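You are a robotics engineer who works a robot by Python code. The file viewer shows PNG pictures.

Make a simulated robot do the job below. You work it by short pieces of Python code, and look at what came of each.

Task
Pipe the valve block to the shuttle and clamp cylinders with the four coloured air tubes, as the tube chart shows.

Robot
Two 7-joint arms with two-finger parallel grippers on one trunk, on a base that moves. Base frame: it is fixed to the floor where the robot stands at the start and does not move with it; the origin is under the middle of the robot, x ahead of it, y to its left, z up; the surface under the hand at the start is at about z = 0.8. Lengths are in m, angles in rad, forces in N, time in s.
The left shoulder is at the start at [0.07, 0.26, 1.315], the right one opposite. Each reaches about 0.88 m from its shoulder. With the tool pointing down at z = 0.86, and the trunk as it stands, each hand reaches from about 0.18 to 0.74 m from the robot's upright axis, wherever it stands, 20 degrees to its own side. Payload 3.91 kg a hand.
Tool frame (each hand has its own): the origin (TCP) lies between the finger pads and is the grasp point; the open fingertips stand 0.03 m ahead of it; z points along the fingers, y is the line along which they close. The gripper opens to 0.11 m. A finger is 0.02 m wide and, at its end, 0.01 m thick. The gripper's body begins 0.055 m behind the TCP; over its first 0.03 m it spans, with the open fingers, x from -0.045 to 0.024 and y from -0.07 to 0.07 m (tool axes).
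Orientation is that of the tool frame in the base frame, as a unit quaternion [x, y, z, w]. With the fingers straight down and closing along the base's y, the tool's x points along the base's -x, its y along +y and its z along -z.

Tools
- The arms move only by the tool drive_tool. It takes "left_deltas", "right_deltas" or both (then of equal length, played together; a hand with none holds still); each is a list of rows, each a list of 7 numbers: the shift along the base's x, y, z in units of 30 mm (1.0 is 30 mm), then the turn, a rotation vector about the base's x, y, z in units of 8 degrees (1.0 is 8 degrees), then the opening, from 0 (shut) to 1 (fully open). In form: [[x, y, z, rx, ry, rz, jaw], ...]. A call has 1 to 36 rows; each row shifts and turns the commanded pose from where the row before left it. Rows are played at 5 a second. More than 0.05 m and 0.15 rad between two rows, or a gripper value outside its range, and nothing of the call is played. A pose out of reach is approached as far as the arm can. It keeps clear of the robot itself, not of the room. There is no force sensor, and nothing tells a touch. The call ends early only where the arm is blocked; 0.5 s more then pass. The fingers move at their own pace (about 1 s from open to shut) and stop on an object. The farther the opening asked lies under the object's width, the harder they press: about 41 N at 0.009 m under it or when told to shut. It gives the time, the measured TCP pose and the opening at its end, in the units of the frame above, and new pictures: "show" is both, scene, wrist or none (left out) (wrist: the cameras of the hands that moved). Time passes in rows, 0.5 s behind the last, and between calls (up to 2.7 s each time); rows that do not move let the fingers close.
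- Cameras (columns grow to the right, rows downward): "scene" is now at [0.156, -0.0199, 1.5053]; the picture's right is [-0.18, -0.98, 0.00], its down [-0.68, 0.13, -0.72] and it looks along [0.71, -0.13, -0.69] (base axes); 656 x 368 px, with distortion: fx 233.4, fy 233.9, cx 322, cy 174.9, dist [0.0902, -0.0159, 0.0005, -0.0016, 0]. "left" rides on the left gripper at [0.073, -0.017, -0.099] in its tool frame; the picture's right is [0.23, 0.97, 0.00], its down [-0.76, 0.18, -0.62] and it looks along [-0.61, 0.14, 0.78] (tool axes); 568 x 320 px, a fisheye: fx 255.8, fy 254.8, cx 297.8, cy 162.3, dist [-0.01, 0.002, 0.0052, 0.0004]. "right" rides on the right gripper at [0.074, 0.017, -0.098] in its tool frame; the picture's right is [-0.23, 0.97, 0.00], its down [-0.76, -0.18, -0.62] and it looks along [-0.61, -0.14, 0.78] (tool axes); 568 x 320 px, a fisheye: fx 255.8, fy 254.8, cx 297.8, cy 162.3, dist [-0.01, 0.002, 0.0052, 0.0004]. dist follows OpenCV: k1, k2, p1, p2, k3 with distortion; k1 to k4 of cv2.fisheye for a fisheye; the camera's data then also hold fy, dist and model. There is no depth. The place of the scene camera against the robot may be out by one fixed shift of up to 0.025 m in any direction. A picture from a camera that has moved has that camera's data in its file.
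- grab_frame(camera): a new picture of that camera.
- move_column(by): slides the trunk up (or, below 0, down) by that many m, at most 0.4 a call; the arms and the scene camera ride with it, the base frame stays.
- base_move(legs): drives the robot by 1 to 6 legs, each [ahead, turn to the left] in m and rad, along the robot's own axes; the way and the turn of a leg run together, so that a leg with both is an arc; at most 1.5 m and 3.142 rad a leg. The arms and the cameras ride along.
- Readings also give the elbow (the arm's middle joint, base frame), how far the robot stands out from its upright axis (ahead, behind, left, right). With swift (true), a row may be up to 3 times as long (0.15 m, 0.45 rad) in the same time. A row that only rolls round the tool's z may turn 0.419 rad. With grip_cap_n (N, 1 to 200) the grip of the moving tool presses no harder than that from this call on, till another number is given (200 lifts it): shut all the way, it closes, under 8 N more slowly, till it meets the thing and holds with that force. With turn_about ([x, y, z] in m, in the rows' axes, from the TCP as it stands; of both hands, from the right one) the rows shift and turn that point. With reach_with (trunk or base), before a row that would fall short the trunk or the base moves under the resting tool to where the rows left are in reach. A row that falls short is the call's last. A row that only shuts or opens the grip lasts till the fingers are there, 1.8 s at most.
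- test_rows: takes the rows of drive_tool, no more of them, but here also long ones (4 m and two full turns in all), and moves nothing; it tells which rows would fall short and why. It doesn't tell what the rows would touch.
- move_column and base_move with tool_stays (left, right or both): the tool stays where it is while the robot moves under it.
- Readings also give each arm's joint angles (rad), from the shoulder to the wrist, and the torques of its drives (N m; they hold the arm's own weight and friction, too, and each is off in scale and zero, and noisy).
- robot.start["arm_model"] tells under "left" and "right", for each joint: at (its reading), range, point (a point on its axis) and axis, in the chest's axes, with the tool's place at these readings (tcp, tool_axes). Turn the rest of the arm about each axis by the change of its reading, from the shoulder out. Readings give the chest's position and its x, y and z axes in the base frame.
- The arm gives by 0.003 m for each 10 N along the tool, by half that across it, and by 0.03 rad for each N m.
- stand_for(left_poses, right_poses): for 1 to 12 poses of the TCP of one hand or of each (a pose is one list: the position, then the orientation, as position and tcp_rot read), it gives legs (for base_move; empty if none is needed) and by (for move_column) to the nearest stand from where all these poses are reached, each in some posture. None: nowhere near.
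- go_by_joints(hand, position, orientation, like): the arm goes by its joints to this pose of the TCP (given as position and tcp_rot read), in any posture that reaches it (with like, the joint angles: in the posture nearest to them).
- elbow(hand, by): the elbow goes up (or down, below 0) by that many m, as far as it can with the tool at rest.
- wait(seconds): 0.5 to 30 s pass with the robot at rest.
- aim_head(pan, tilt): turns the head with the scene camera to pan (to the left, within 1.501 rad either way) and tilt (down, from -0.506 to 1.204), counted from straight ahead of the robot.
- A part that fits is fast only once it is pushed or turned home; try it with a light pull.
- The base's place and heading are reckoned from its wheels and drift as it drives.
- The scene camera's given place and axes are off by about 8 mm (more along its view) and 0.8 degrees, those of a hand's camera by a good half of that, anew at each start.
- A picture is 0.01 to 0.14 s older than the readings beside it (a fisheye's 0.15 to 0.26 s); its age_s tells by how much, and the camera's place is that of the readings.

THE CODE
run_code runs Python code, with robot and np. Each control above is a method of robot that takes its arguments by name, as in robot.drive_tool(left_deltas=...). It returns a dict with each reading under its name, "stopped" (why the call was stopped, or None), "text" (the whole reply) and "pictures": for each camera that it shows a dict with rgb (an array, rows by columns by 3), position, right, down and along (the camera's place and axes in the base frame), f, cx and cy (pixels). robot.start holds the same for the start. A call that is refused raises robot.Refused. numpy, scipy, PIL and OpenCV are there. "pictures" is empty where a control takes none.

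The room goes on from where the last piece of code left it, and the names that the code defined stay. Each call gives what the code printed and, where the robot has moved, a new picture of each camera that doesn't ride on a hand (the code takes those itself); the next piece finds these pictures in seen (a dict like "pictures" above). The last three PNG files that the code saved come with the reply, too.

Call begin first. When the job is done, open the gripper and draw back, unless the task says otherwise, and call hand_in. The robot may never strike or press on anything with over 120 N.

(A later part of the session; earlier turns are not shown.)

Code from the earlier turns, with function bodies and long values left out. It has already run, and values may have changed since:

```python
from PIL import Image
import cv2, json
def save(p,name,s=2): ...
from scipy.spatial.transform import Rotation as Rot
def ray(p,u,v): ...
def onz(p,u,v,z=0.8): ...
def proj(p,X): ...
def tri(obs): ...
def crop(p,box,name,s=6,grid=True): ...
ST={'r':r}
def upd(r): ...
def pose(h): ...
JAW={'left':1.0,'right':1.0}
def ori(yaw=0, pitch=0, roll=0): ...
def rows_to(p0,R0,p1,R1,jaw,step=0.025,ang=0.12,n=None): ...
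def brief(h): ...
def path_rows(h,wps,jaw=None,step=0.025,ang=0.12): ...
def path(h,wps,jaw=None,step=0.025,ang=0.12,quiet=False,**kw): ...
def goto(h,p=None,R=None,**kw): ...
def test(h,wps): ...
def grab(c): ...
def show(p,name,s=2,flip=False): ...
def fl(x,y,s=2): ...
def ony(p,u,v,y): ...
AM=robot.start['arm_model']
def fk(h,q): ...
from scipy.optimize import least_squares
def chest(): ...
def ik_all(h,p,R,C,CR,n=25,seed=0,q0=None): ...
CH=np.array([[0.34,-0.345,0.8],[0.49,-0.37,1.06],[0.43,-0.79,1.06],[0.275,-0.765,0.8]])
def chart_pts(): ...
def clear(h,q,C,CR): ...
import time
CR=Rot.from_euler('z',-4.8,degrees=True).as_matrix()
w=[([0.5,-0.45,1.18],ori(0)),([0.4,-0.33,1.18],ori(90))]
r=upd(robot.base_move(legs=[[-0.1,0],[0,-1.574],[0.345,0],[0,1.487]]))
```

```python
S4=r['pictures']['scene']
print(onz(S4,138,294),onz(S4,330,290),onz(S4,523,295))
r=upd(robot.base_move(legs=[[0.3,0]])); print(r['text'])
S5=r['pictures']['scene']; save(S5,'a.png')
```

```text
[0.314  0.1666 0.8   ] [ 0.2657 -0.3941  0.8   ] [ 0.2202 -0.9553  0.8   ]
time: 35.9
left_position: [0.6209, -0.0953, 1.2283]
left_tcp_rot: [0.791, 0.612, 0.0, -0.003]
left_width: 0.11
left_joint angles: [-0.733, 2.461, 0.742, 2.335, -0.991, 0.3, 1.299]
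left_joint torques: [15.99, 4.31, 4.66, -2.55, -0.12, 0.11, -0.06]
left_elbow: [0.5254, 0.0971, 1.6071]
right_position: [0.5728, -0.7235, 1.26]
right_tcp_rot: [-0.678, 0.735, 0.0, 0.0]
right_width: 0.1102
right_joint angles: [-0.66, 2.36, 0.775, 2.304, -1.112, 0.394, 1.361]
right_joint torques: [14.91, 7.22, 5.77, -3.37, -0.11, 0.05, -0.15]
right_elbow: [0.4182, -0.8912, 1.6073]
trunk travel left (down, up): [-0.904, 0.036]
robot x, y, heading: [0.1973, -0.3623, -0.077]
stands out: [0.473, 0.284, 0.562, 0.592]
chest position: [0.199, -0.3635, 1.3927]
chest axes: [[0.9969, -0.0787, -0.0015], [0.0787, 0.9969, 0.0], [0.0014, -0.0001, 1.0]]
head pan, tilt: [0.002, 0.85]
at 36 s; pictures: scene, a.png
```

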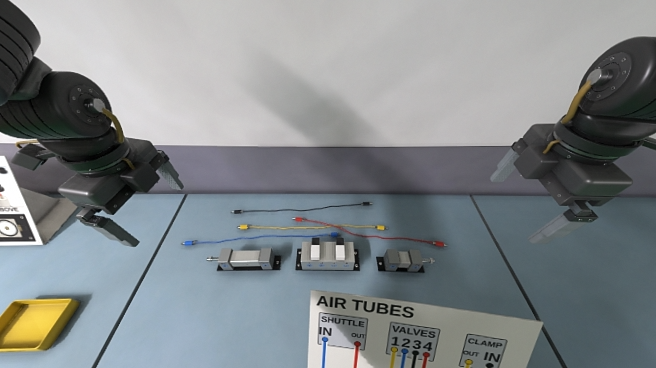

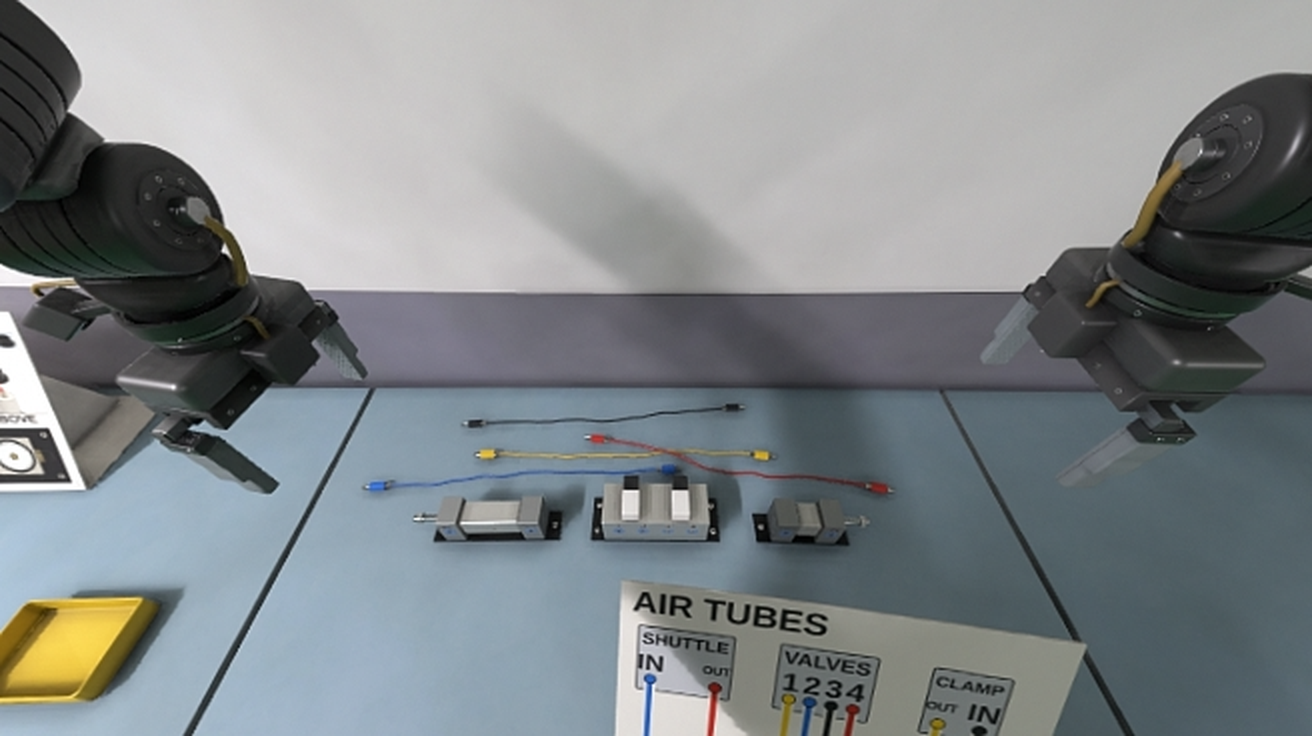

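```python
print('TL',tri([(S5,311,290.5),(S4,315,178.5)]),'TR',tri([(S5,542.5,321.5),(S4,469,188.5)]))
print('BL',onz(S4,312,265),'BR',onz(S4,447,280))
for n,u,v in [('shIN',223.5,265),('shOUT',266,265),('v1',308,264.5),('v4',346,265),('clOUT',393,268),('clIN',415,268.5)]: print(n,onz(S5,u,v,0.83))
w=[([0.58,-0.1,1.05],ori(-60)),([0.58,-0.12,0.92],ori(-25))]
test('left',w)
```

```text
TL (array([ 0.4939, -0.3656,  1.0579]), [0.0019, 0.0019]) TR (array([ 0.4197, -0.7793,  1.0634]), [0.0014, 0.0014])
BL [ 0.344  -0.3431  0.8   ] BR [ 0.2702 -0.7581  0.8   ]
shIN [ 0.6545 -0.0913  0.83  ]
shOUT [ 0.6418 -0.2216  0.83  ]
v1 [ 0.6318 -0.3525  0.83  ]
v4 [ 0.6211 -0.4716  0.83  ]
clOUT [ 0.6025 -0.6155  0.83  ]
clIN [ 0.5972 -0.6822  0.83  ]
left hand would fall short: row 6, 7, 8, 9, 10, 11 (row 6: joint 1, 2 at its end (1 is at the shoulder); short by 0.014 m and 0.052 rad; another posture of the arm reaches the last pose; with reach_with the robot looks for a place from which the rows are in reach)
at 36 s; pictures: scene
```

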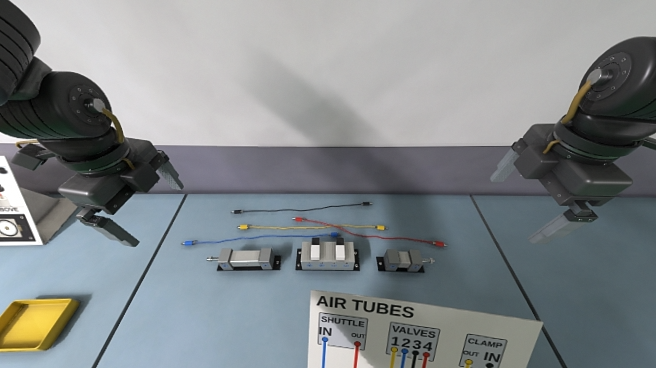

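```python
CH=np.array([[0.344,-0.343,0.8],[0.494,-0.366,1.06],[0.42,-0.779,1.063],[0.27,-0.758,0.8]])
C,CR=chest()
for h,p,R in [('left',[0.62,-0.05,1.15],ori(-95)),('right',[0.6,-0.72,1.18],ori(85))]:
    s=ik_all(h,p,R,C,CR,8,q0=[1.5,0.8,-1.7,2.0,-1.2,-0.2,0.9])
    for q in s: print(h,np.round(q,2),fk(h,q)[2][3]@CR.T+C)
```

```text
left [ 1.85  0.98 -1.87  2.31 -1.42  0.07  1.31] [0.5407 0.169  1.4493]
left [ 1.84  0.98 -1.85  2.31 -1.43  0.07  1.3 ] [0.5408 0.1694 1.4467]
left [ 1.95  0.96 -2.    2.31 -1.34  0.07  1.31] [0.5399 0.1652 1.468 ]
left [ 1.96  0.96 -2.03  2.31 -1.32  0.07  1.31] [0.5398 0.1643 1.4713]
left [ 1.92  0.97 -1.97  2.31 -1.36  0.07  1.31] [0.5401 0.1663 1.4632]
left [ 1.99  0.95 -2.07  2.31 -1.29  0.07  1.31] [0.5397 0.1625 1.4779]
right [ 1.92  0.88 -1.86  2.21 -1.43  0.17  1.32] [ 0.477  -0.92    1.4744]
right [ 1.92  0.88 -1.87  2.21 -1.42  0.17  1.32] [ 0.4769 -0.9198  1.4754]
right [ 2.17  0.79 -2.26  2.22 -1.14  0.19  1.33] [ 0.4724 -0.8991  1.5361]
right [ 1.91  0.88 -1.84  2.21 -1.44  0.16  1.32] [ 0.4773 -0.9205  1.4719]
right [ 2.01  0.86 -2.    2.21 -1.33  0.17  1.32] [ 0.4749 -0.915   1.4953]
right [ 1.91  0.88 -1.85  2.21 -1.43  0.16  1.32] [ 0.4772 -0.9204  1.4724]
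at 36 s; pictures: none, as the robot has not moved
```

```python
tg={'left':([0.62,-0.05,1.2],ori(-95)),'right':([0.6,-0.72,1.22],ori(85))}
Q={}
for h in tg:
    s=ik_all(h,*tg[h],C,CR,3,q0=[2.1,0.85,-2.1,2.3,-1.25,0.1,1.3]); Q[h]=s[0]; q0=np.array(ST['r'][h+'_joint angles']); print(s[0])
    for a in np.linspace(0,1,7):
        p,R,pts,_=fk(h,q0+a*(s[0]-q0)); print(h,CR@p+C,CR@pts[3]+C)
```

```text
Traceback (most recent call last):
  File "code15", line 5, in <module>
    s=ik_all(h,*tg[h],C,CR,3,q0=[2.1,0.85,-2.1,2.3,-1.25,0.1,1.3]); Q[h]=s[0]; q0=np.array(ST['r'][h+'_joint angles']); print(s[0])
                                                                         ~^^^
IndexError: list index out of range
at 36 s; pictures: none, as the robot has not moved
```

```python
tg={'left':([0.64,-0.05,1.15],ori(-95)),'right':([0.62,-0.72,1.18],ori(85))}
Q={}
for h in tg:
    s=ik_all(h,*tg[h],C,CR,8,q0=[1.5,0.8,-1.7,2.0,-1.2,-0.2,0.9]); Q[h]=s[int(np.argmax([q[4] for q in s]))]; q0=np.array(ST['r'][h+'_joint angles']); print(Q[h])
    for a in np.linspace(0,1,7):
        p,R,pts,_=fk(h,q0+a*(Q[h]-q0)); print(h,CR@p+C,CR@pts[3]+C)
```

```text
[ 1.8674  0.9544 -1.8981  2.2281 -1.4011  0.0827  1.2444]
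left [ 0.6213 -0.0968  1.2279] [0.5287 0.094  1.6054]
left [0.6139 0.0414 1.2592] [0.4096 0.18   1.6065]
left [0.5759 0.1016 1.2266] [0.3288 0.2402 1.5347]
left [0.5649 0.0765 1.1649] [0.322  0.2661 1.4359]
left [0.5817 0.0052 1.1249] [0.3854 0.2568 1.3688]
left [ 0.6063 -0.052   1.1201] [0.4784 0.2189 1.3735]
left [ 0.64 -0.05  1.15] [0.5464 0.1627 1.4537]
[ 2.0084  0.8261 -2.0176  2.1297 -1.3174  0.1847  1.2698]
right [ 0.5719 -0.7231  1.2577] [ 0.4196 -0.8938  1.6031]
right [ 0.5366 -0.8377  1.2706] [ 0.2945 -0.954   1.5822]
right [ 0.5051 -0.8687  1.2247] [ 0.2267 -0.993   1.4962]
right [ 0.518  -0.8238  1.1667] [ 0.2439 -1.0079  1.4009]
right [ 0.5544 -0.7468  1.1392] [ 0.3283 -0.9976  1.3556]
right [ 0.5871 -0.6976  1.1429] [ 0.4275 -0.963   1.3915]
right [ 0.62 -0.72  1.18] [ 0.4836 -0.907   1.4976]
at 36 s; pictures: none, as the robot has not moved
```

```python
for h in tg:
    try:
        r=upd(robot.go_by_joints(hand=h,position=list(map(float,tg[h][0])),orientation=list(map(float,tg[h][1].as_quat())),like=list(map(float,Q[h])))); brief(h); print(r[h+'_joint angles'])
    except robot.Refused as e: print('refused',e)
w=[([0.6,-0.1,1.05],ori(-60)),([0.58,-0.12,0.92],ori(-25))]
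test('left',w)
```

```text
left t 41.4 p [ 0.6394 -0.0506  1.1497] q [ 0.738  0.675 -0.002  0.   ] w 0.11 stopped None
[1.93, 0.937, -1.991, 2.222, -1.342, 0.093, 1.239]
right t 47.0 p [ 0.6209 -0.7191  1.1782] q [-0.676  0.737  0.001  0.   ] w 0.1102 stopped None
[1.948, 0.838, -1.946, 2.115, -1.363, 0.168, 1.257]
every row is in reach
at 47 s; pictures: scene
```

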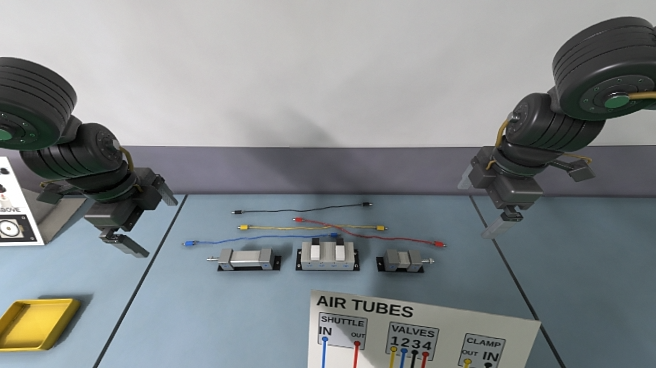

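```python
PICS={}
def snap(h,name,s=2,flip=True,out=None):
    p=grab(h); p['tcp']=pose(h)[0] if h!='scene' else None; p['quat']=ST['r'].get(h+'_tcp_rot'); p['cam']=h; p['q']=ST['r'].get(h+'_joint angles'); PICS[name]=p
    if out: show(p,out,s,flip)
    return p
path('left',w); snap('left','l1',out='a.png'); print(ST['r']['left_joint angles'],ST['r']['chest position'])
```

```text
left t 49.9 p [ 0.5805 -0.1192  0.9189] q [ 0.215  0.977  0.003 -0.002] w 0.11 stopped None
[1.312, 0.684, -2.101, 2.03, -1.012, -0.471, 2.482] [0.1979, -0.3627, 1.3968]
at 50 s; pictures: scene, a.png
```

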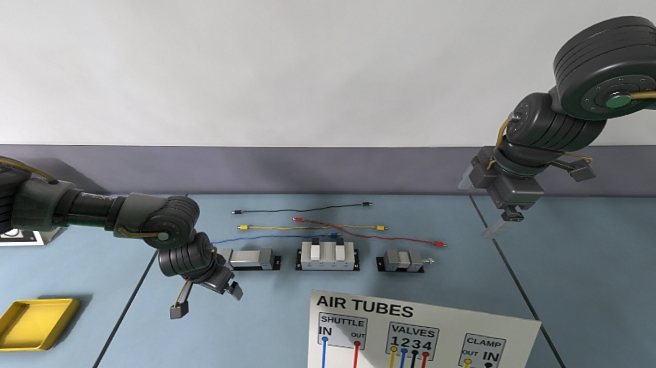

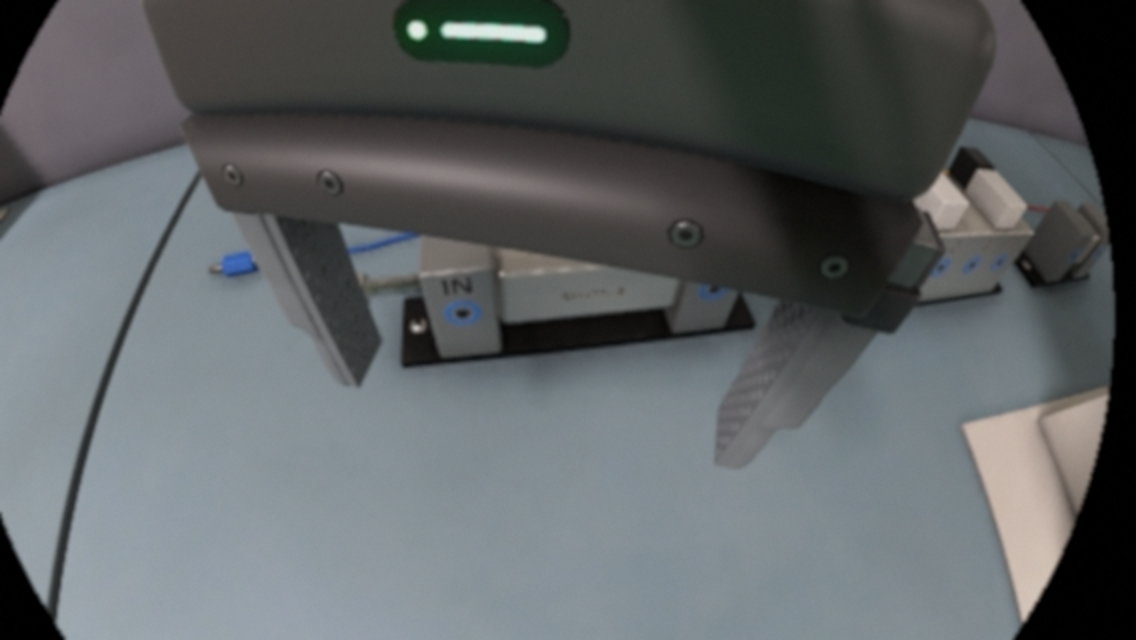

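```python
views=[('l2',[0.59,-0.10,0.865],ori(-15,25)),('l3',[0.58,-0.20,0.865],ori(-20,25)),('l4',[0.575,-0.29,0.87],ori(-60,25))]
test('left',[(v[1],v[2]) for v in views])
for (n,p,R),o in zip(views,'abc'):
    goto('left',p,R); snap('left',n,out=o+'.png'); print(ST['r']['left_joint angles'],ST['r']['chest position'])
```

```text
every row is in reach
left t 51.3 p [ 0.5903 -0.0997  0.8663] q [ 0.129  0.968 -0.028  0.215] w 0.11 stopped None
[0.991, 0.908, -2.117, 2.021, -0.136, -0.923, 1.845] [0.1985, -0.3633, 1.3935]
left t 52.7 p [ 0.5806 -0.199   0.866 ] q [ 0.17   0.961 -0.037  0.215] w 0.11 stopped None
[0.965, 0.661, -2.035, 2.009, -0.386, -1.066, 2.058] [0.198, -0.3627, 1.3954]
left t 54.5 p [ 0.5738 -0.2912  0.8692] q [ 0.489  0.845 -0.107  0.185] w 0.11 stopped None
[1.1, 0.475, -2.135, 1.923, -0.384, -0.742, 1.597] [0.1982, -0.3626, 1.395]
at 55 s; pictures: scene, a.png, b.png, c.png
```

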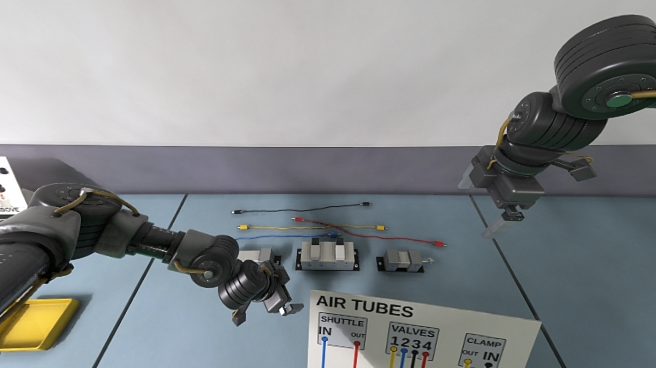

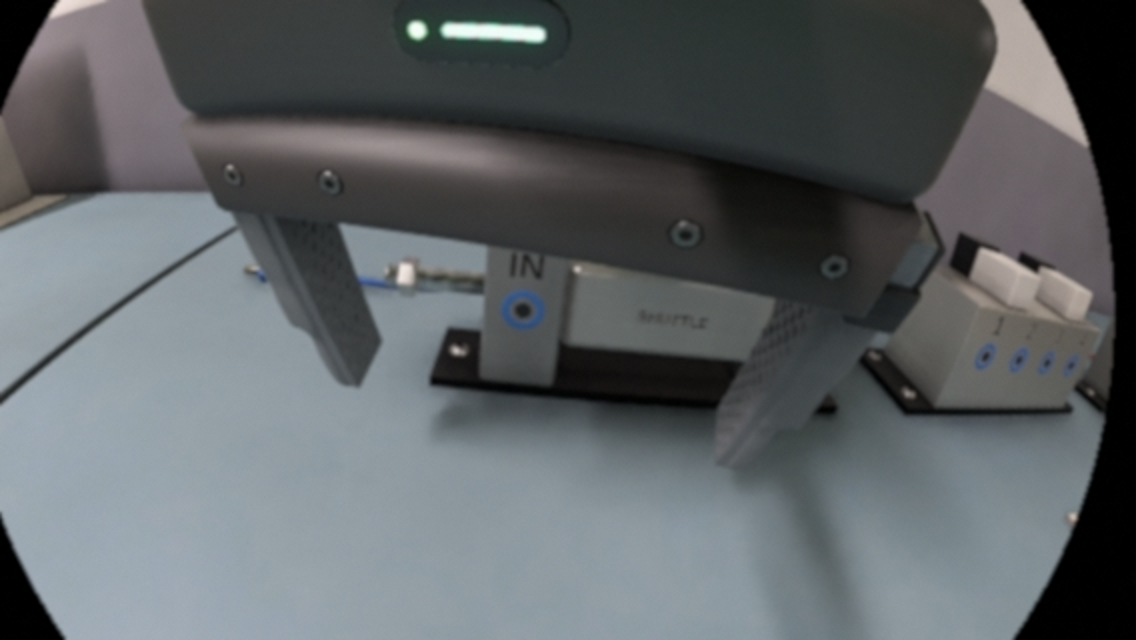

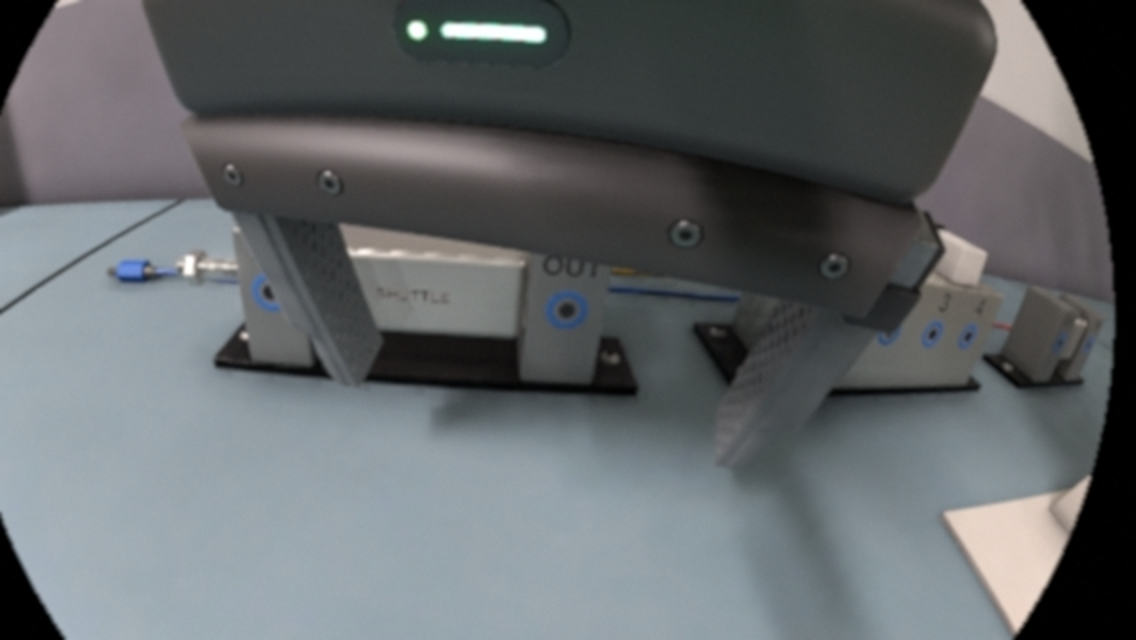

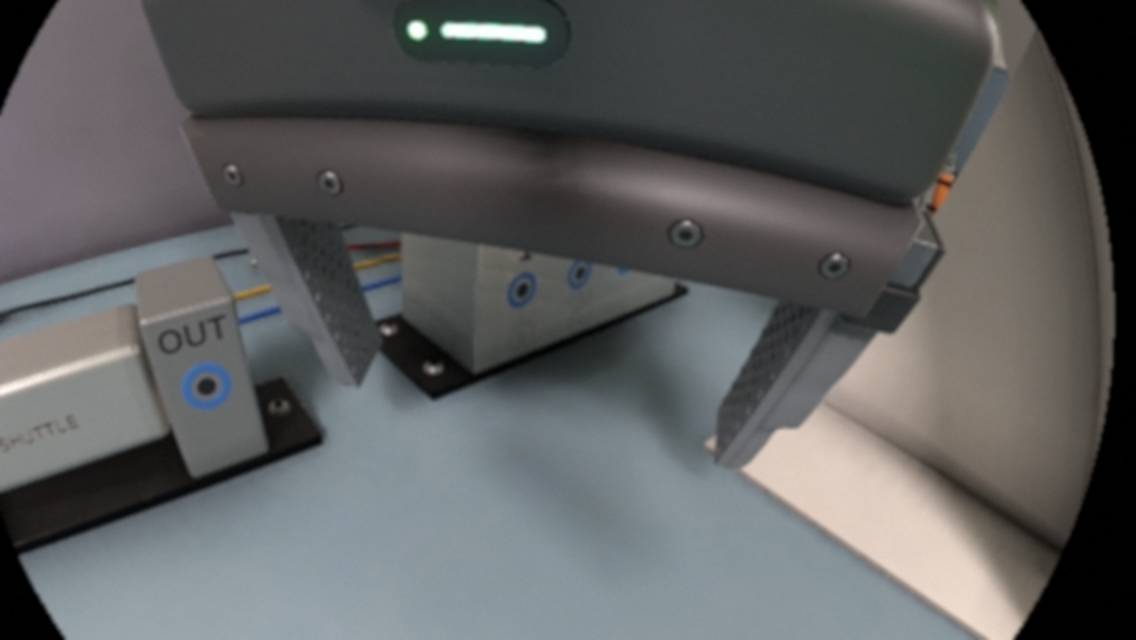

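```python
from scipy.ndimage import map_coordinates, gaussian_filter
from scipy.spatial import ConvexHull
TH=np.radians(-4.9); EX=np.array([np.cos(TH),np.sin(TH),0]); EY=np.array([-np.sin(TH),np.cos(TH),0]); EZ=np.array([0,0,1.])
def rect(p,c,a,b,half=(0.02,0.02),res=0.00025):
    us=np.arange(-half[0],half[0]+1e-9,res); vs=np.arange(-half[1],half[1]+1e-9,res)
    U,V=np.meshgrid(us,vs); X=c+U[...,None]*a+V[...,None]*b
    uv=proj(p,X.reshape(-1,3)); im=np.stack([map_coordinates(p['rgb'][...,k].astype(float),[uv[:,1],uv[:,0]],order=3,mode='nearest') for k in range(3)],-1).reshape(len(vs),len(us),3)
    return np.clip(im,0,255),us,vs
print(tri([(PICS['l2'],*fl(522,310)),(PICS['l1'],*fl(462,313)),(PICS['l3'],*fl(268,292))]))
print(tri([(PICS['l3'],*fl(566,310)),(PICS['l4'],*fl(206,386)),(PICS['l1'],*fl(714,289))]))
print(tri([(PICS['l2'],*fl(986,356)),(PICS['l4'],*fl(522,290))]))
print(tri([(PICS['l2'],*fl(1019,359)),(PICS['l4'],*fl(580,273)),(PICS['l1'],*fl(941,268))]))
print(tri([(PICS['l2'],*fl(1046,362)),(PICS['l3'],*fl(932,334)),(PICS['l1'],*fl(972,265))]))
print(tri([(PICS['l2'],*fl(1071,365)),(PICS['l3'],*fl(968,336)),(PICS['l1'],*fl(1001,261))]))
print('foot corner',tri([(PICS['l1'],*fl(963,424)),(PICS['l3'],*fl(944,514)),(PICS['l4'],*fl(706,444))]))
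print('gusset foot',tri([(PICS['l1'],*fl(1039,418)),(PICS['l3'],*fl(1051,510))]), onz(PICS['l4'],*fl(1060,550),0.803),onz(PICS['l4'],*fl(825,403),0.803))
print('plate corner',tri([(PICS['l1'],*fl(403,366)),(PICS['l2'],*fl(430,384)),(PICS['l3'],*fl(215,366))]))
print('valve top FL, sol',tri([(PICS['l2'],*fl(1037,279)),(PICS['l1'],*fl(966,203))]))
```

```text
(array([ 0.6572, -0.1008,  0.8374]), [0.0011, 0.0021, 0.0014])
(array([ 0.6489, -0.224 ,  0.8366]), [0.0006, 0.0032, 0.0027])
(array([ 0.6456, -0.367 ,  0.8332]), [0.0, 0.0])
(array([ 0.6336, -0.3919,  0.8382]), [0.0022, 0.0018, 0.0016])
(array([ 0.6315, -0.4286,  0.8365]), [0.0021, 0.0009, 0.0022])
(array([ 0.6302, -0.4705,  0.8356]), [0.0018, 0.0015, 0.003])
foot corner (array([ 0.5434, -0.3691,  0.8015]), [0.0013, 0.0017, 0.0021])
gusset foot (array([ 0.5205, -0.4539,  0.7977]), [0.0018, 0.0018]) [ 0.3656 -0.4161  0.803 ] [ 0.5091 -0.4432  0.803 ]
plate corner (array([ 0.6614, -0.0642,  0.7968]), [0.0023, 0.0012, 0.0014])
valve top FL, sol (array([ 0.6423, -0.3872,  0.8856]), [0.0018, 0.0018])
at 55 s; pictures: none, as the robot has not moved
```

```python
PORT={'sIN':[0.657,-0.1,0.837],'sOUT':[0.648,-0.224,0.837],'v1':[0.637,-0.355,0.837],'v2':[0.634,-0.392,0.837],'v3':[0.631,-0.43,0.837],'v4':[0.628,-0.47,0.837],'cOUT':[0.608,-0.615,0.837],'cIN':[0.602,-0.682,0.837]}
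PORT={k:np.array(v) for k,v in PORT.items()}
def blueness(im): return im[...,2]-im[...,0]*0.75-im[...,1]*0.25
def find_ring(p,c,search=0.008):
    from scipy.signal import fftconvolve
    res=0.0004; hh=search+0.012
    im,us,vs=rect(p,c,-EY,-EZ,(hh,hh),res); b=blueness(im)
    k=np.arange(-0.0105,0.01051,res); U,V=np.meshgrid(k,k); rr=np.hypot(U,V)
    T=gaussian_filter(((rr>0.005)&(rr<0.008)).astype(float),1.5); m=(rr<0.0105).astype(float); T=(T-(T*m).sum()/m.sum())*m; T/=np.linalg.norm(T)
    num=fftconvolve(b,T,'valid'); s1=fftconvolve(b,m,'valid'); s2=fftconvolve(b*b,m,'valid'); ncc=num/np.sqrt(np.maximum(s2-s1**2/m.sum(),1e-6))
    i,j=np.unravel_index(np.argmax(num),num.shape)
    if i in(0,num.shape[0]-1) or j in (0,num.shape[1]-1): return None,0,im
    di=0.5*(num[i-1,j]-num[i+1,j])/(num[i-1,j]-2*num[i,j]+num[i+1,j]); dj=0.5*(num[i,j-1]-num[i,j+1])/(num[i,j-1]-2*num[i,j]+num[i,j+1])
    o=(len(k)-1)/2; X=c-EY*(us[0]+(j+dj+o)*res)-EZ*(vs[0]+(i+di+o)*res)
    return proj(p,X)[0],ncc[i,j],rect(p,X,-EY,-EZ,(0.012,0.012),0.0003)[0]
def box_pts(x,y,z,n=4): return np.array([[a,b,c] for a in np.linspace(*x,n) for b in np.linspace(*y,2*n) for c in np.linspace(*z,n)])
def grip_pts(h,w):
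    s=-1 if h=='left' else 1
    P=[box_pts((-.01,.01),(w/2,w/2+.012),(-.055,.03)),box_pts((-.01,.01),(-w/2-.012,-w/2),(-.055,.03)),box_pts((-.045,.024),(-.07,.07),(-.085,-.055)),box_pts((-.05,.045),(-.07,.07),(-.13,-.085)),box_pts((.055,.105),(s*.017-.025,s*.017+.025),(-.135,-.085))]
    P.append(np.array([[.055*np.cos(a),.055*np.sin(a),z] for a in np.linspace(0,6.28,16) for z in np.linspace(-.3,-.13,8)]))
    return np.vstack(P)
def hull(P): return ConvexHull(np.array(P)).equations
def obox(c,dx,dy,z): return hull([np.array([c[0],c[1],0])+a*EX+b*EY+zz*EZ for a in dx for b in dy for zz in z])
OBS={'chart':hull(list(CH)+[[0.543,-0.369,0.8],[0.469,-0.785,0.8]]),
 'shuttle':obox(PORT['sIN'],(0,.045),(-.142,.06),(.7,.862)),'valve':obox(PORT['v1'],(0,.085),(-.142,.025),(.7,.865)),'sol':obox(PORT['v1'],(0,.09),(-.11,-.005),(.7,.892)),'clamp':obox(PORT['cOUT'],(0,.05),(-.13,.018),(.7,.865)),
 'table':np.array([[0,0,1,-0.8]]),'wall':np.array([np.r_[-EX,EX@np.array([0.955,0.125,0])]])}
def gclear(h,p,R,w=None):
    if w is None: w=JAW[h]*0.11
    P=R.apply(grip_pts(h,w))+p
    return {k:round(float((P@e[:,:3].T+e[:,3]).max(1).min()),3) for k,e in OBS.items()}
def pclear(h,wps,w=None):
    p,R=pose(h); best={}
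    for p1,R1 in wps:
        p1=p if p1 is None else np.array(p1,float); R1=R if R1 is None else R1; rv=(R1*R.inv()).as_rotvec()
        for a in np.linspace(0,1,12):
            for k,v in gclear(h,p+a*(p1-p),Rot.from_rotvec(a*rv)*R,w).items(): best[k]=min(best.get(k,9),v)
        p,R=p1,R1
    return {k:v for k,v in best.items() if v<0.05}
print(gclear('left',*pose('left')))
views=[('l5',[0.57,-0.26,0.90],ori(-45,35)),('l6',[0.56,-0.2,0.88],ori(-40,10,-15)),('l7',[0.58,-0.14,0.87],ori(-70,10,-15)),('l8',[0.56,-0.06,0.86],ori(-50,45)),('l9',[0.58,-0.16,0.86],ori(5,35,10)),('l10',[0.6,-0.11,0.87],ori(-10,0))]
w=[(v[1],v[2]) for v in views]; print(pclear('left',w)); test('left',w)
```

```text
{'chart': 0.024, 'shuttle': 0.015, 'valve': 0.047, 'sol': 0.054, 'clamp': 0.246, 'table': 0.038, 'wall': 0.277}
{'chart': 0.024, 'shuttle': 0.007, 'valve': 0.047, 'table': 0.021}
left hand would fall short: row 28, 29, 30, 31 (row 28: the arm would meet the robot's body; short by 0.003 m and 0.052 rad; another posture of the arm reaches the last pose; with reach_with the robot looks for a place from which the rows are in reach)
at 55 s; pictures: scene
```

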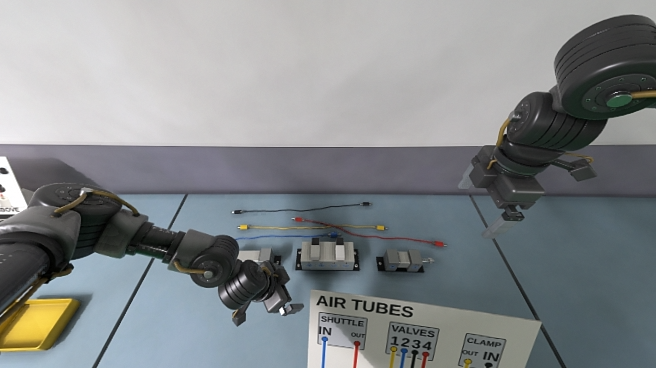

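```python
views=[('l5',[0.565,-0.26,0.90],ori(-45,35)),('l6',[0.56,-0.2,0.88],ori(-40,10,-15)),('l7',[0.565,-0.14,0.875],ori(-70,10,-15)),('l8',[0.56,-0.06,0.865],ori(-50,45)),('l9',[0.59,-0.16,0.865],ori(-12,25,-10)),('l10',[0.6,-0.11,0.87],ori(-15,0))]
w=[(v[1],v[2]) for v in views]; print(pclear('left',w)); t=test('left',w)
def sheet(names,out,cols=2,flip=True):
    ims=[PICS[n]['rgb'][::-1,::-1] if flip else PICS[n]['rgb'] for n in names]
    while len(ims)%cols: ims.append(ims[0]*0)
    Image.fromarray(np.vstack([np.hstack(ims[i:i+cols]) for i in range(0,len(ims),cols)])).save(out)
if 'every row' in t['text']:
    for n,p,R in views:
        goto('left',p,R); robot.wait(seconds=0.5); snap('left',n)
    sheet([v[0] for v in views],'a.png')
```

```text
{'chart': 0.024, 'shuttle': 0.009, 'valve': 0.047, 'table': 0.023}
every row is in reach
left t 55.6 p [ 0.5664 -0.2603  0.9004] q [ 0.363  0.882 -0.118  0.278] w 0.11 stopped None
left t 57.5 p [ 0.5608 -0.1996  0.8793] q [ 0.346  0.925 -0.151  0.036] w 0.11 stopped None
left t 59.6 p [ 0.5624 -0.1418  0.8763] q [ 0.577  0.801 -0.157 -0.003] w 0.11 stopped None
left t 62.0 p [ 0.561  -0.0569  0.8644] q [ 0.392  0.836 -0.163  0.347] w 0.11 stopped None
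left t 64.2 p [ 0.5903 -0.1623  0.8641] q [ 0.123  0.965 -0.104  0.205] w 0.11 stopped None
left t 66.1 p [ 0.5986 -0.1087  0.8697] q [ 0.128  0.992 -0.002  0.   ] w 0.11 stopped None
at 67 s; pictures: scene, a.png
```

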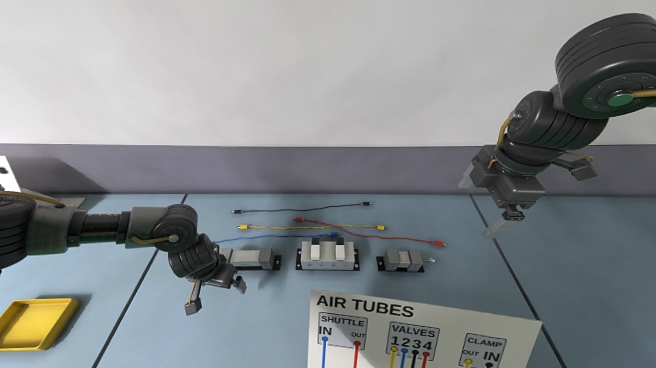

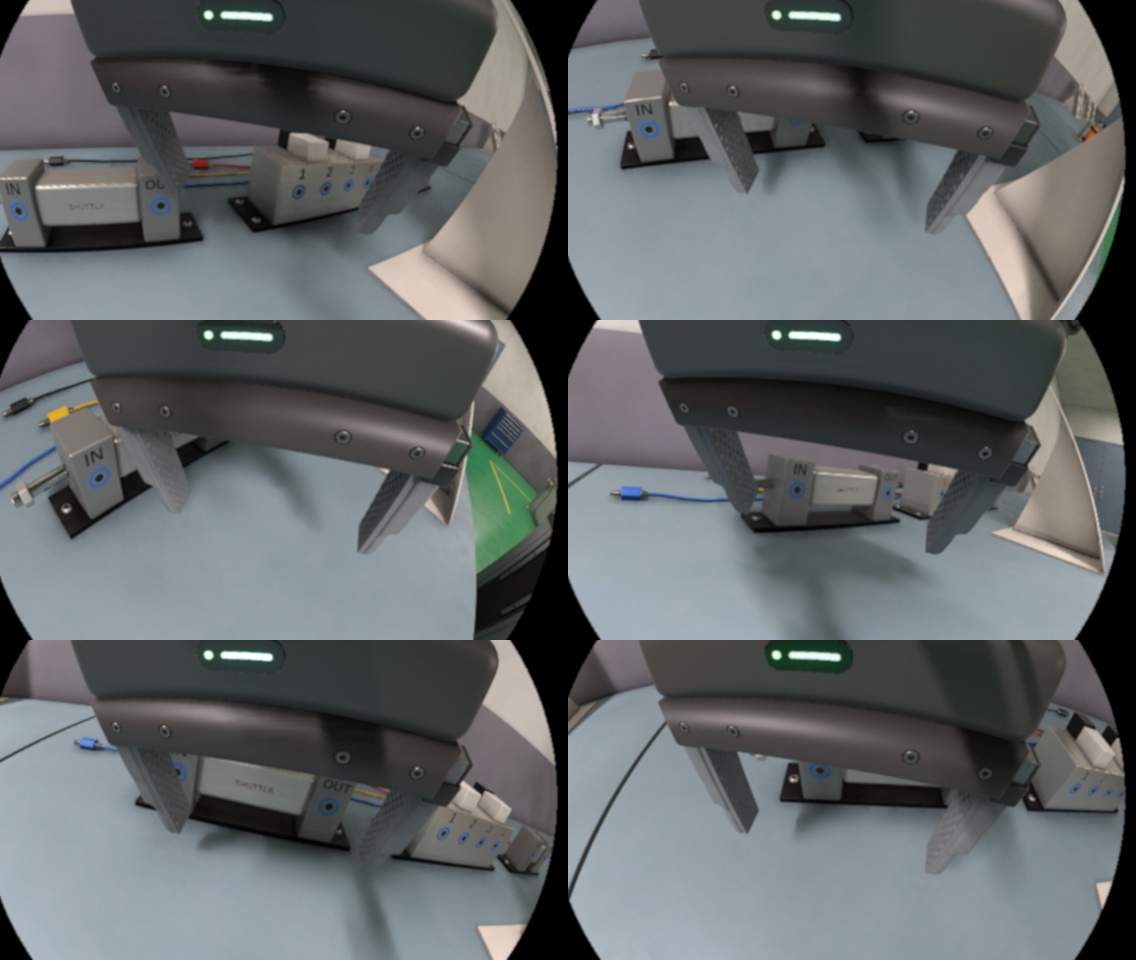

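```python
CAL={'left':np.zeros(6),'right':np.zeros(6)}
def corr(p,c=None):
    if c is None: c=CAL[p['cam']]
    M=np.stack([p['right'],p['down'],p['along']],1); M=Rot.from_matrix(M).as_matrix()
    M2=M@Rot.from_rotvec(c[3:]).as_matrix(); q=dict(p); q['position']=p['position']+M@c[:3]; q['right'],q['down'],q['along']=M2.T
    return q
def collect(names,keys,thr=0.8,search=0.009,out=None):
    O=[];tiles=[]
    for n in names:
        p=corr(PICS[n])
        for k in keys:
            uv=proj(p,PORT[k])[0]
            if not(8<uv[0]<560 and 5<uv[1]<315): continue
            d=PORT[k]-p['position']
            if d@EX/np.linalg.norm(d)<0.25 or np.linalg.norm(d)>0.42: continue
            uv,s,im=find_ring(p,PORT[k],search)
            if uv is not None and s>thr:
                O.append((n,k,uv,s)); t=np.ascontiguousarray(im.astype(np.uint8)); cv2.putText(t,n+k,(0,10),0,0.35,(255,255,0)); tiles.append(t)
    if out and tiles:
        while len(tiles)%10: tiles.append(tiles[0]*0)
        Image.fromarray(np.vstack([np.hstack(tiles[i:i+10]) for i in range(0,len(tiles),10)])).save(out)
    return O
def ba(O,hands,verbose=True,sp=0.0004,sr=0.001):
    keys=sorted({o[1] for o in O}); names=sorted({o[0] for o in O})
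    nh=6*len(hands); nk=3*len(keys)
    def f(x):
        res=[]
        cams={n:corr(PICS[n],x[6*hands.index(PICS[n]['cam']):][:6]+x[nh+nk+6*i:][:6]) for i,n in enumerate(names)}
        for n,k,uv,s in O: res+=list((proj(cams[n],x[nh+3*keys.index(k):][:3])[0]-uv)/0.3)
        for i in range(len(hands)): res+=list(x[6*i:6*i+3]/0.004)+list(x[6*i+3:6*i+6]/0.008)
        e=x[nh+nk:].reshape(-1,6); res+=list((e[:,:3]/sp).ravel())+list((e[:,3:]/sr).ravel())
        return np.array(res)
    x0=np.r_[np.concatenate([CAL[h] for h in hands]),np.concatenate([PORT[k] for k in keys]),np.zeros(6*len(names))]
    s=least_squares(f,x0,x_scale=0.001,loss='soft_l1',f_scale=2); x=s.x; sd=np.sqrt(np.diag(np.linalg.inv(s.jac.T@s.jac)))
    for i,h in enumerate(hands): CAL[h]=x[6*i:6*i+6]; print(h,CAL[h],sd[6*i:6*i+6])
    for i,k in enumerate(keys): PORT[k]=x[nh+3*i:][:3]; print(k,PORT[k],sd[nh+3*i:][:3])
    r=s.fun[:2*len(O)].reshape(-1,2)*0.3; print('rms px',np.sqrt((r**2).mean()))
    if verbose:
        for o,e in zip(O,r):
            if np.abs(e).max()>0.5: print(o[0],o[1],round(o[3],2),e)
        print(np.c_[np.round(x[nh+nk:].reshape(-1,6)*1000,1)],names)
LN=['l%d'%i for i in range(1,11)]
O=collect(LN,list(PORT)[:6],0.7,out='a.png'); ba(O,['left'])
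```

```text
left [-0.0002  0.0045 -0.0058 -0.0103 -0.0023 -0.005 ] [0.0008 0.0011 0.0007 0.0028 0.0028 0.0027]
sIN [ 0.6599 -0.1003  0.8429] [0.0007 0.001  0.0013]
sOUT [ 0.6505 -0.2244  0.8434] [0.001  0.0009 0.0014]
v1 [ 0.6407 -0.361   0.8433] [0.0013 0.0017 0.0013]
v2 [ 0.6379 -0.3993  0.8433] [0.0014 0.0021 0.0014]
v3 [ 0.636  -0.4387  0.8427] [0.0027 0.0043 0.0019]
v4 [ 0.6373 -0.4842  0.8404] [0.0067 0.012  0.004 ]
rms px 0.14252598861754862
[[ 0.  -0.   0.   0.   0.  -0. ]
 [-0.4 -0.1  0.5  0.2  0.2  0.1]
 [ 1.2 -0.8 -0.2  0.8  0.5 -0.1]
 [ 0.1  0.5 -0.1 -0.6 -0.  -0.2]
 [ 0.2 -0.9  0.3  0.4  0.4 -0.7]
 [-0.2  0.2 -0.1 -0.  -0.5  0.5]
 [-0.   0.5 -0.  -0.4  0.   0.4]
 [ 0.3  0.  -0.2 -0.   0.4  0. ]
 [-0.3  0.3  0.1 -0.5 -0.3 -0. ]
 [-0.5 -0.1 -0.2  0.1 -0.8 -0.1]] ['l1', 'l10', 'l2', 'l3', 'l4', 'l5', 'l6', 'l7', 'l8', 'l9']
at 67 s; pictures: a.png
```

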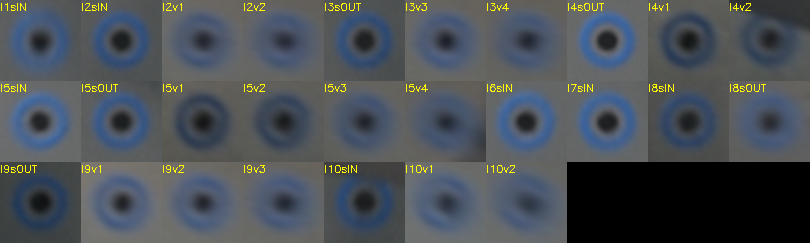

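```python
CMD={h:pose(h) for h in('left','right')}
CMD['left']=(np.array([0.6,-0.11,0.87])+np.array([-0.0007,0.0006,0]),ori(-15,0))
CMD['right']=(np.array(tg['right'][0]),tg['right'][1])
LOG={'left':[],'right':[]}
def meas(h):
    r=ST['r']; return np.array(r[h+'_position']),Rot.from_quat(r[h+'_tcp_rot'])
def pose(h): return CMD[h]
def brief(h):
    r=ST['r']; p,R=meas(h); e=p-CMD[h][0]; er=(R*CMD[h][1].inv()).as_rotvec()
    print(h,'t',r['time'],'cmd',CMD[h][0],'err mm',np.round(e*1000,1),'rot mrad',np.round(er*1000,0),'w',r[h+'_width'],'stop',r['stopped'])
def apply_rows(h,rows):
    p,R=CMD[h]
    for q in rows: p=p+np.array(q[:3])*0.03; R=Rot.from_rotvec(np.array(q[3:6])*np.radians(8))*R
    CMD[h]=(p,R); JAW[h]=rows[-1][6]
def play(rows,quiet=False,**kw):
    n=len(next(iter(rows.values())))
    for i in range(0,n,36):
        r=upd(robot.drive_tool(**{h+'_deltas':v[i:i+36] for h,v in rows.items()},**kw))
        for h,v in rows.items(): apply_rows(h,v[i:i+36]); LOG[h].append((CMD[h],meas(h)))
        if r['stopped']:
            print('STOP',r['stopped'])
            for h in rows: brief(h); CMD[h]=meas(h)
            return r
    if not quiet:
        for h in rows: brief(h)
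    return r
def path(h,wps,jaw=None,step=0.025,ang=0.12,quiet=False,**kw): return play({h:path_rows(h,wps,jaw,step,ang)},quiet,**kw)
def settle(h,t=0.5): upd(robot.wait(seconds=t))
w=[([0.6,-0.08,0.95],ori(-40)),([0.76,0.03,0.93],ori(-95)),([0.755,0.04,0.86],ori(-95))]
print(pclear('left',w)); t=test('left',w)
if 'every row' in t['text']:
    path('left',w); settle('left'); brief('left'); snap('left','l11',out='a.png')
```

```text
{'shuttle': 0.022, 'table': 0.03}
every row is in reach
left t 70.2 cmd [0.755 0.04  0.86 ] err mm [ 0.4  0.3 -0.2] rot mrad [-4.  7.  7.] w 0.11 stop None
left t 70.7 cmd [0.755 0.04  0.86 ] err mm [ 0.5  0.3 -0. ] rot mrad [-4.  4.  7.] w 0.11 stop None
at 71 s; pictures: scene, a.png
```

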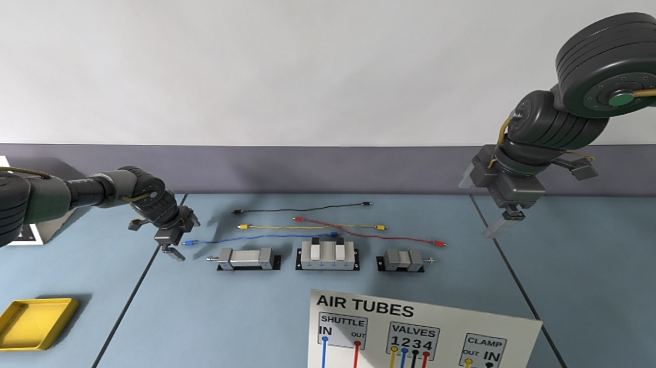

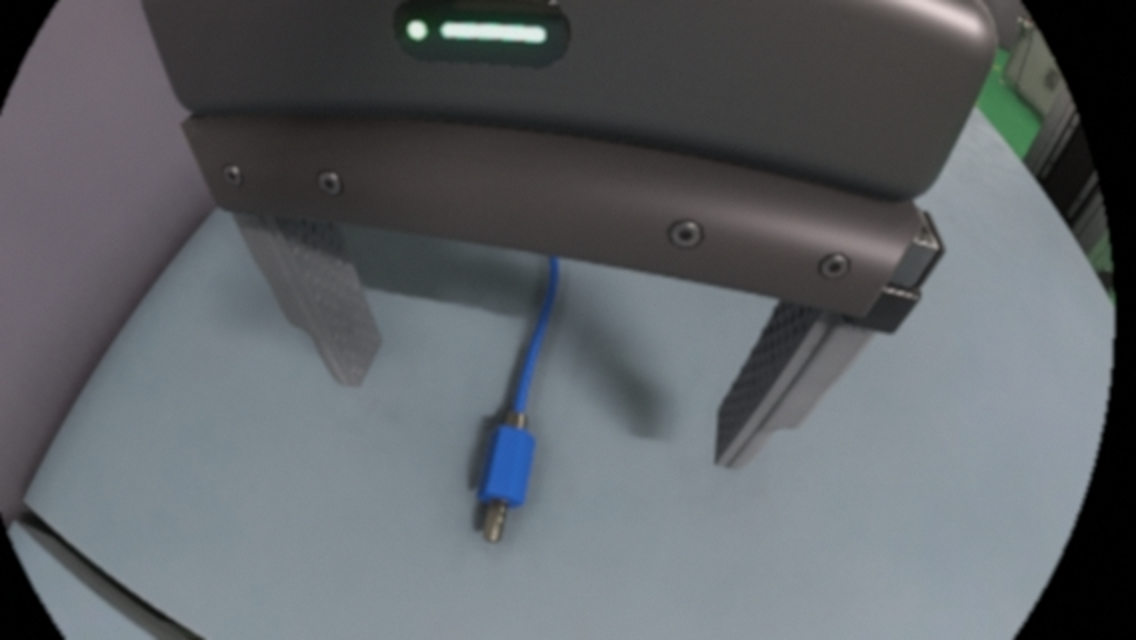

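```python
def rectshow(p,c,a,b,half,res,name=None,tick=0.005,gain=1.0):
    im,us,vs=rect(p,np.array(c,float),a,b,half,res); im=np.ascontiguousarray(np.clip(im*gain,0,255).astype(np.uint8))
    for t in np.arange(-int(half[0]/tick),int(half[0]/tick)+1):
        x=int(round((t*tick+half[0])/res)); L=10 if t%2==0 else 5; cv2.line(im,(x,0),(x,L),(255,0,255),1); cv2.line(im,(x,im.shape[0]-L),(x,im.shape[0]),(255,0,255),1)
        if t%2==0: cv2.putText(im,'%d'%round(t*tick*1000),(x-8,22),0,0.35,(255,0,255))
    for t in np.arange(-int(half[1]/tick),int(half[1]/tick)+1):
        y=int(round((t*tick+half[1])/res)); L=10 if t%2==0 else 5; cv2.line(im,(0,y),(L,y),(255,0,255),1); cv2.line(im,(im.shape[1]-L,y),(im.shape[1],y),(255,0,255),1)
        if t%2==0: cv2.putText(im,'%d'%round(t*tick*1000),(12,y+4),0,0.35,(255,0,255))
    if name: Image.fromarray(im).save(name)
    return im
w=[([0.755,0.05,0.9],ori(-95)),([0.735,0.055,0.89],ori(-175)),([0.735,0.055,0.85],ori(-175))]
print(pclear('left',w)); t=test('left',w)
if 'every row' in t['text']:
    path('left',w); settle('left'); brief('left'); snap('left','l12',out='a.png')
c=onz(corr(PICS['l11']),*fl(508,465),0.808); print(c)
X=np.array([1.,0,0]);Y=np.array([0,1.,0])
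Image.fromarray(np.vstack([rectshow(corr(PICS[n]),c,-Y,-X,(0.045,0.022),0.0001) for n in('l11','l12')])).save('b.png')
```

```text
{'shuttle': 0.033, 'table': 0.02}
every row is in reach
left t 74.4 cmd [0.735 0.055 0.85 ] err mm [-0.8  0.7  0.8] rot mrad [2. 4. 7.] w 0.11 stop None
left t 74.9 cmd [0.735 0.055 0.85 ] err mm [-0.5  0.9  0.9] rot mrad [2. 4. 9.] w 0.11 stop None
[0.7622 0.0494 0.808 ]
at 75 s; pictures: scene, a.png, b.png
```

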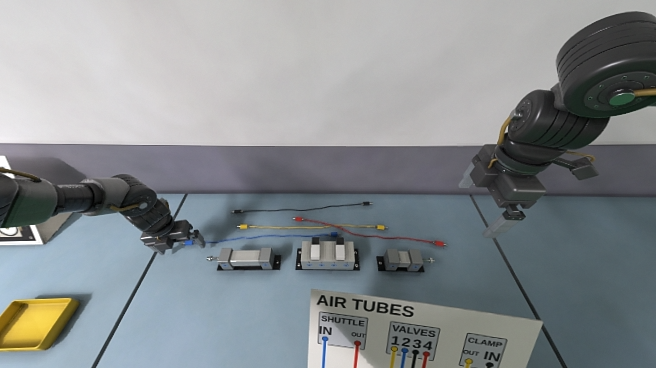

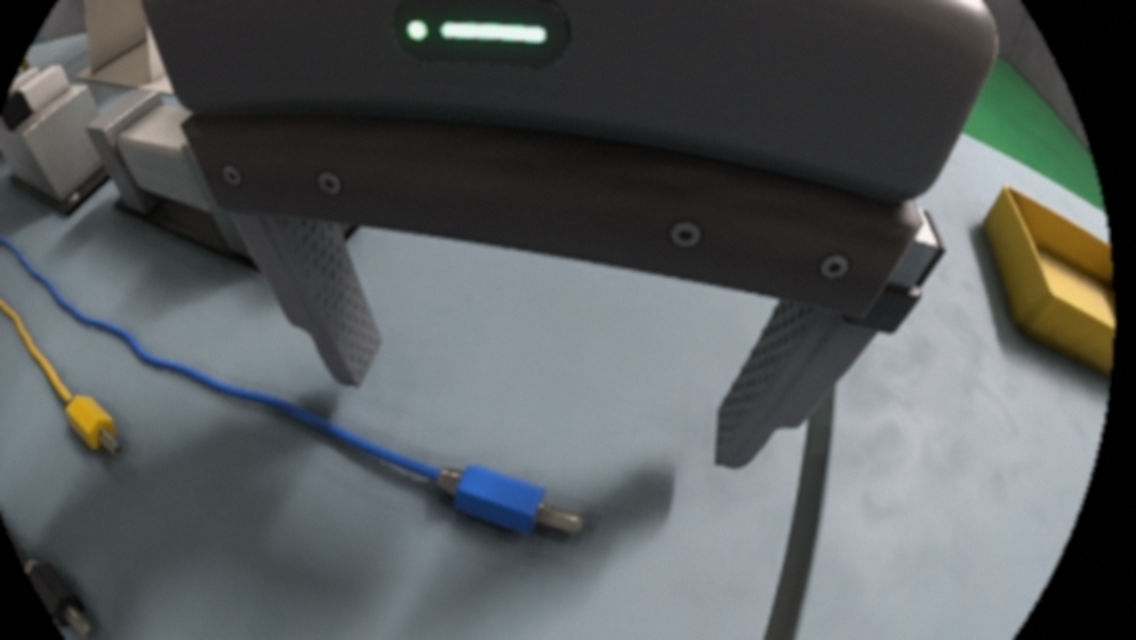

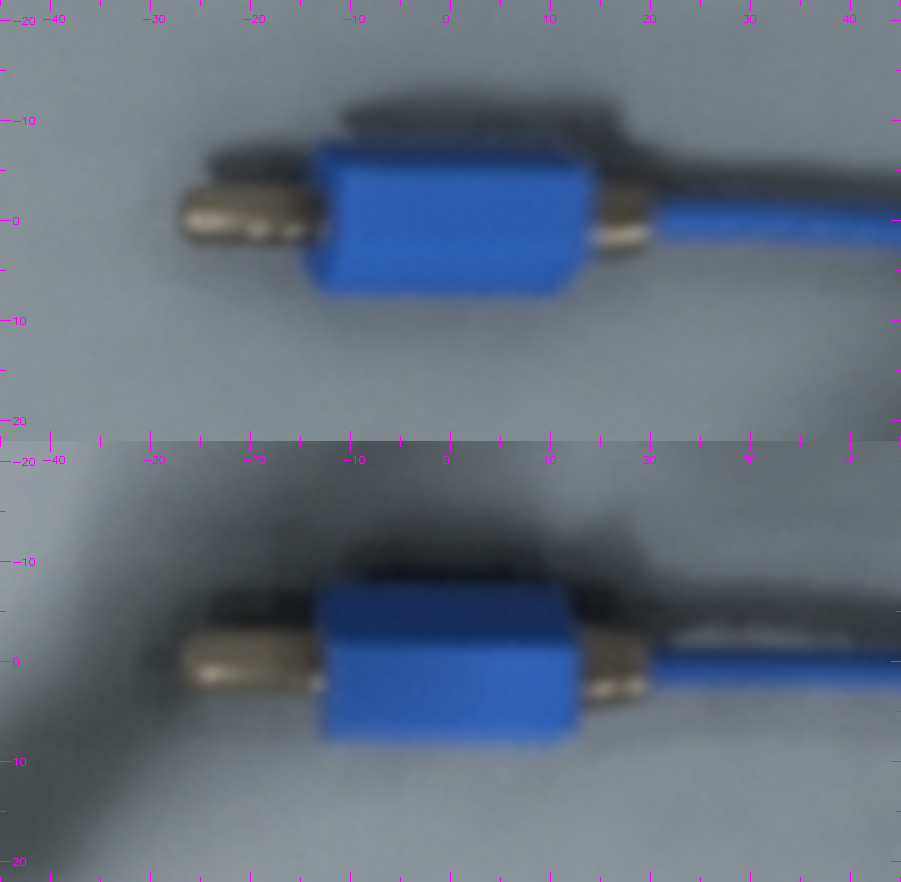

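```python
def track(h,wps,q=None):
    C,CR=chest(); q=np.array(ST['r'][h+'_joint angles']) if q is None else q; p,R=pose(h); lo,hi=np.array(AM[h]['range']).T; cl=9; worst=0
    for p1,R1 in wps:
        p1=p if p1 is None else np.array(p1,float); R1=R if R1 is None else R1; rv=(R1*R.inv()).as_rotvec()
        for a in np.linspace(0,1,10)[1:]:
            pc=CR.T@(p+a*(p1-p)-C); Rc=CR.T@(Rot.from_rotvec(a*rv)*R).as_matrix()
            for it in range(8):
                t,M,pts,axs=fk(h,q); e=np.r_[pc-t,0.2*Rot.from_matrix(Rc@M.T).as_rotvec()]
                J=np.vstack([np.cross(axs,t-pts).T,0.2*axs.T]); W=np.diag(np.clip(np.minimum(q-lo,hi-q)/0.3,0.02,1))
                q=np.clip(q+W@J.T@np.linalg.solve(J@W@J.T+1e-5*np.eye(6),e),lo,hi)
            worst=max(worst,np.linalg.norm(e)); cl=min(cl,clear(h,q,C,CR))
        p,R=p1,R1
    return round(cl,3),round(worst,4),np.round(q,2)
def armclear(h):
    return round(clear(h,np.array(ST['r'][h+'_joint angles']),*chest()),3)
def check(h,wps,w=None):
    print(h,pclear(h,wps,w),track(h,wps)); return 'every row' in test(h,wps)['text']
path('left',[([0.735,0.055,0.95],ori(-175)),([0.7,0.0,1.0],ori(-95))])
views=[('r0',[0.62,-0.8,1.0],ori(70,0)),('r1',[0.555,-0.78,0.90],ori(60,25)),('r2',[0.545,-0.72,0.875],ori(65,20,10)),('r3',[0.55,-0.84,0.87],ori(45,35)),('r4',[0.55,-0.7,0.88],ori(80,10,-10))]
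for v in views: print(v[0],gclear('right',np.array(v[1]),v[2]))
check('right',[(v[1],v[2]) for v in views])
```

```text
left t 78.6 cmd [ 0.7 -0.   1. ] err mm [ 0.2 -0.7  1.8] rot mrad [ 1. -1.  9.] w 0.11 stop None
r0 {'chart': 0.113, 'shuttle': 0.492, 'valve': 0.236, 'sol': 0.268, 'clamp': 0.105, 'table': 0.17, 'wall': 0.174}
r1 {'chart': 0.028, 'shuttle': 0.496, 'valve': 0.24, 'sol': 0.272, 'clamp': 0.043, 'table': 0.069, 'wall': 0.25}
r2 {'chart': 0.004, 'shuttle': 0.446, 'valve': 0.19, 'sol': 0.222, 'clamp': -0.011, 'table': 0.033, 'wall': 0.248}
r3 {'chart': 0.033, 'shuttle': 0.542, 'valve': 0.286, 'sol': 0.318, 'clamp': 0.064, 'table': 0.04, 'wall': 0.253}
r4 {'chart': 0.008, 'shuttle': 0.421, 'valve': 0.165, 'sol': 0.197, 'clamp': -0.006, 'table': 0.038, 'wall': 0.261}
right {'chart': 0.004, 'clamp': -0.013, 'table': 0.033} (np.float64(0.021), np.float64(0.0), array([ 1.16,  0.92, -2.08,  1.97, -0.56, -0.57,  0.87]))
every row is in reach
at 79 s; pictures: scene
```

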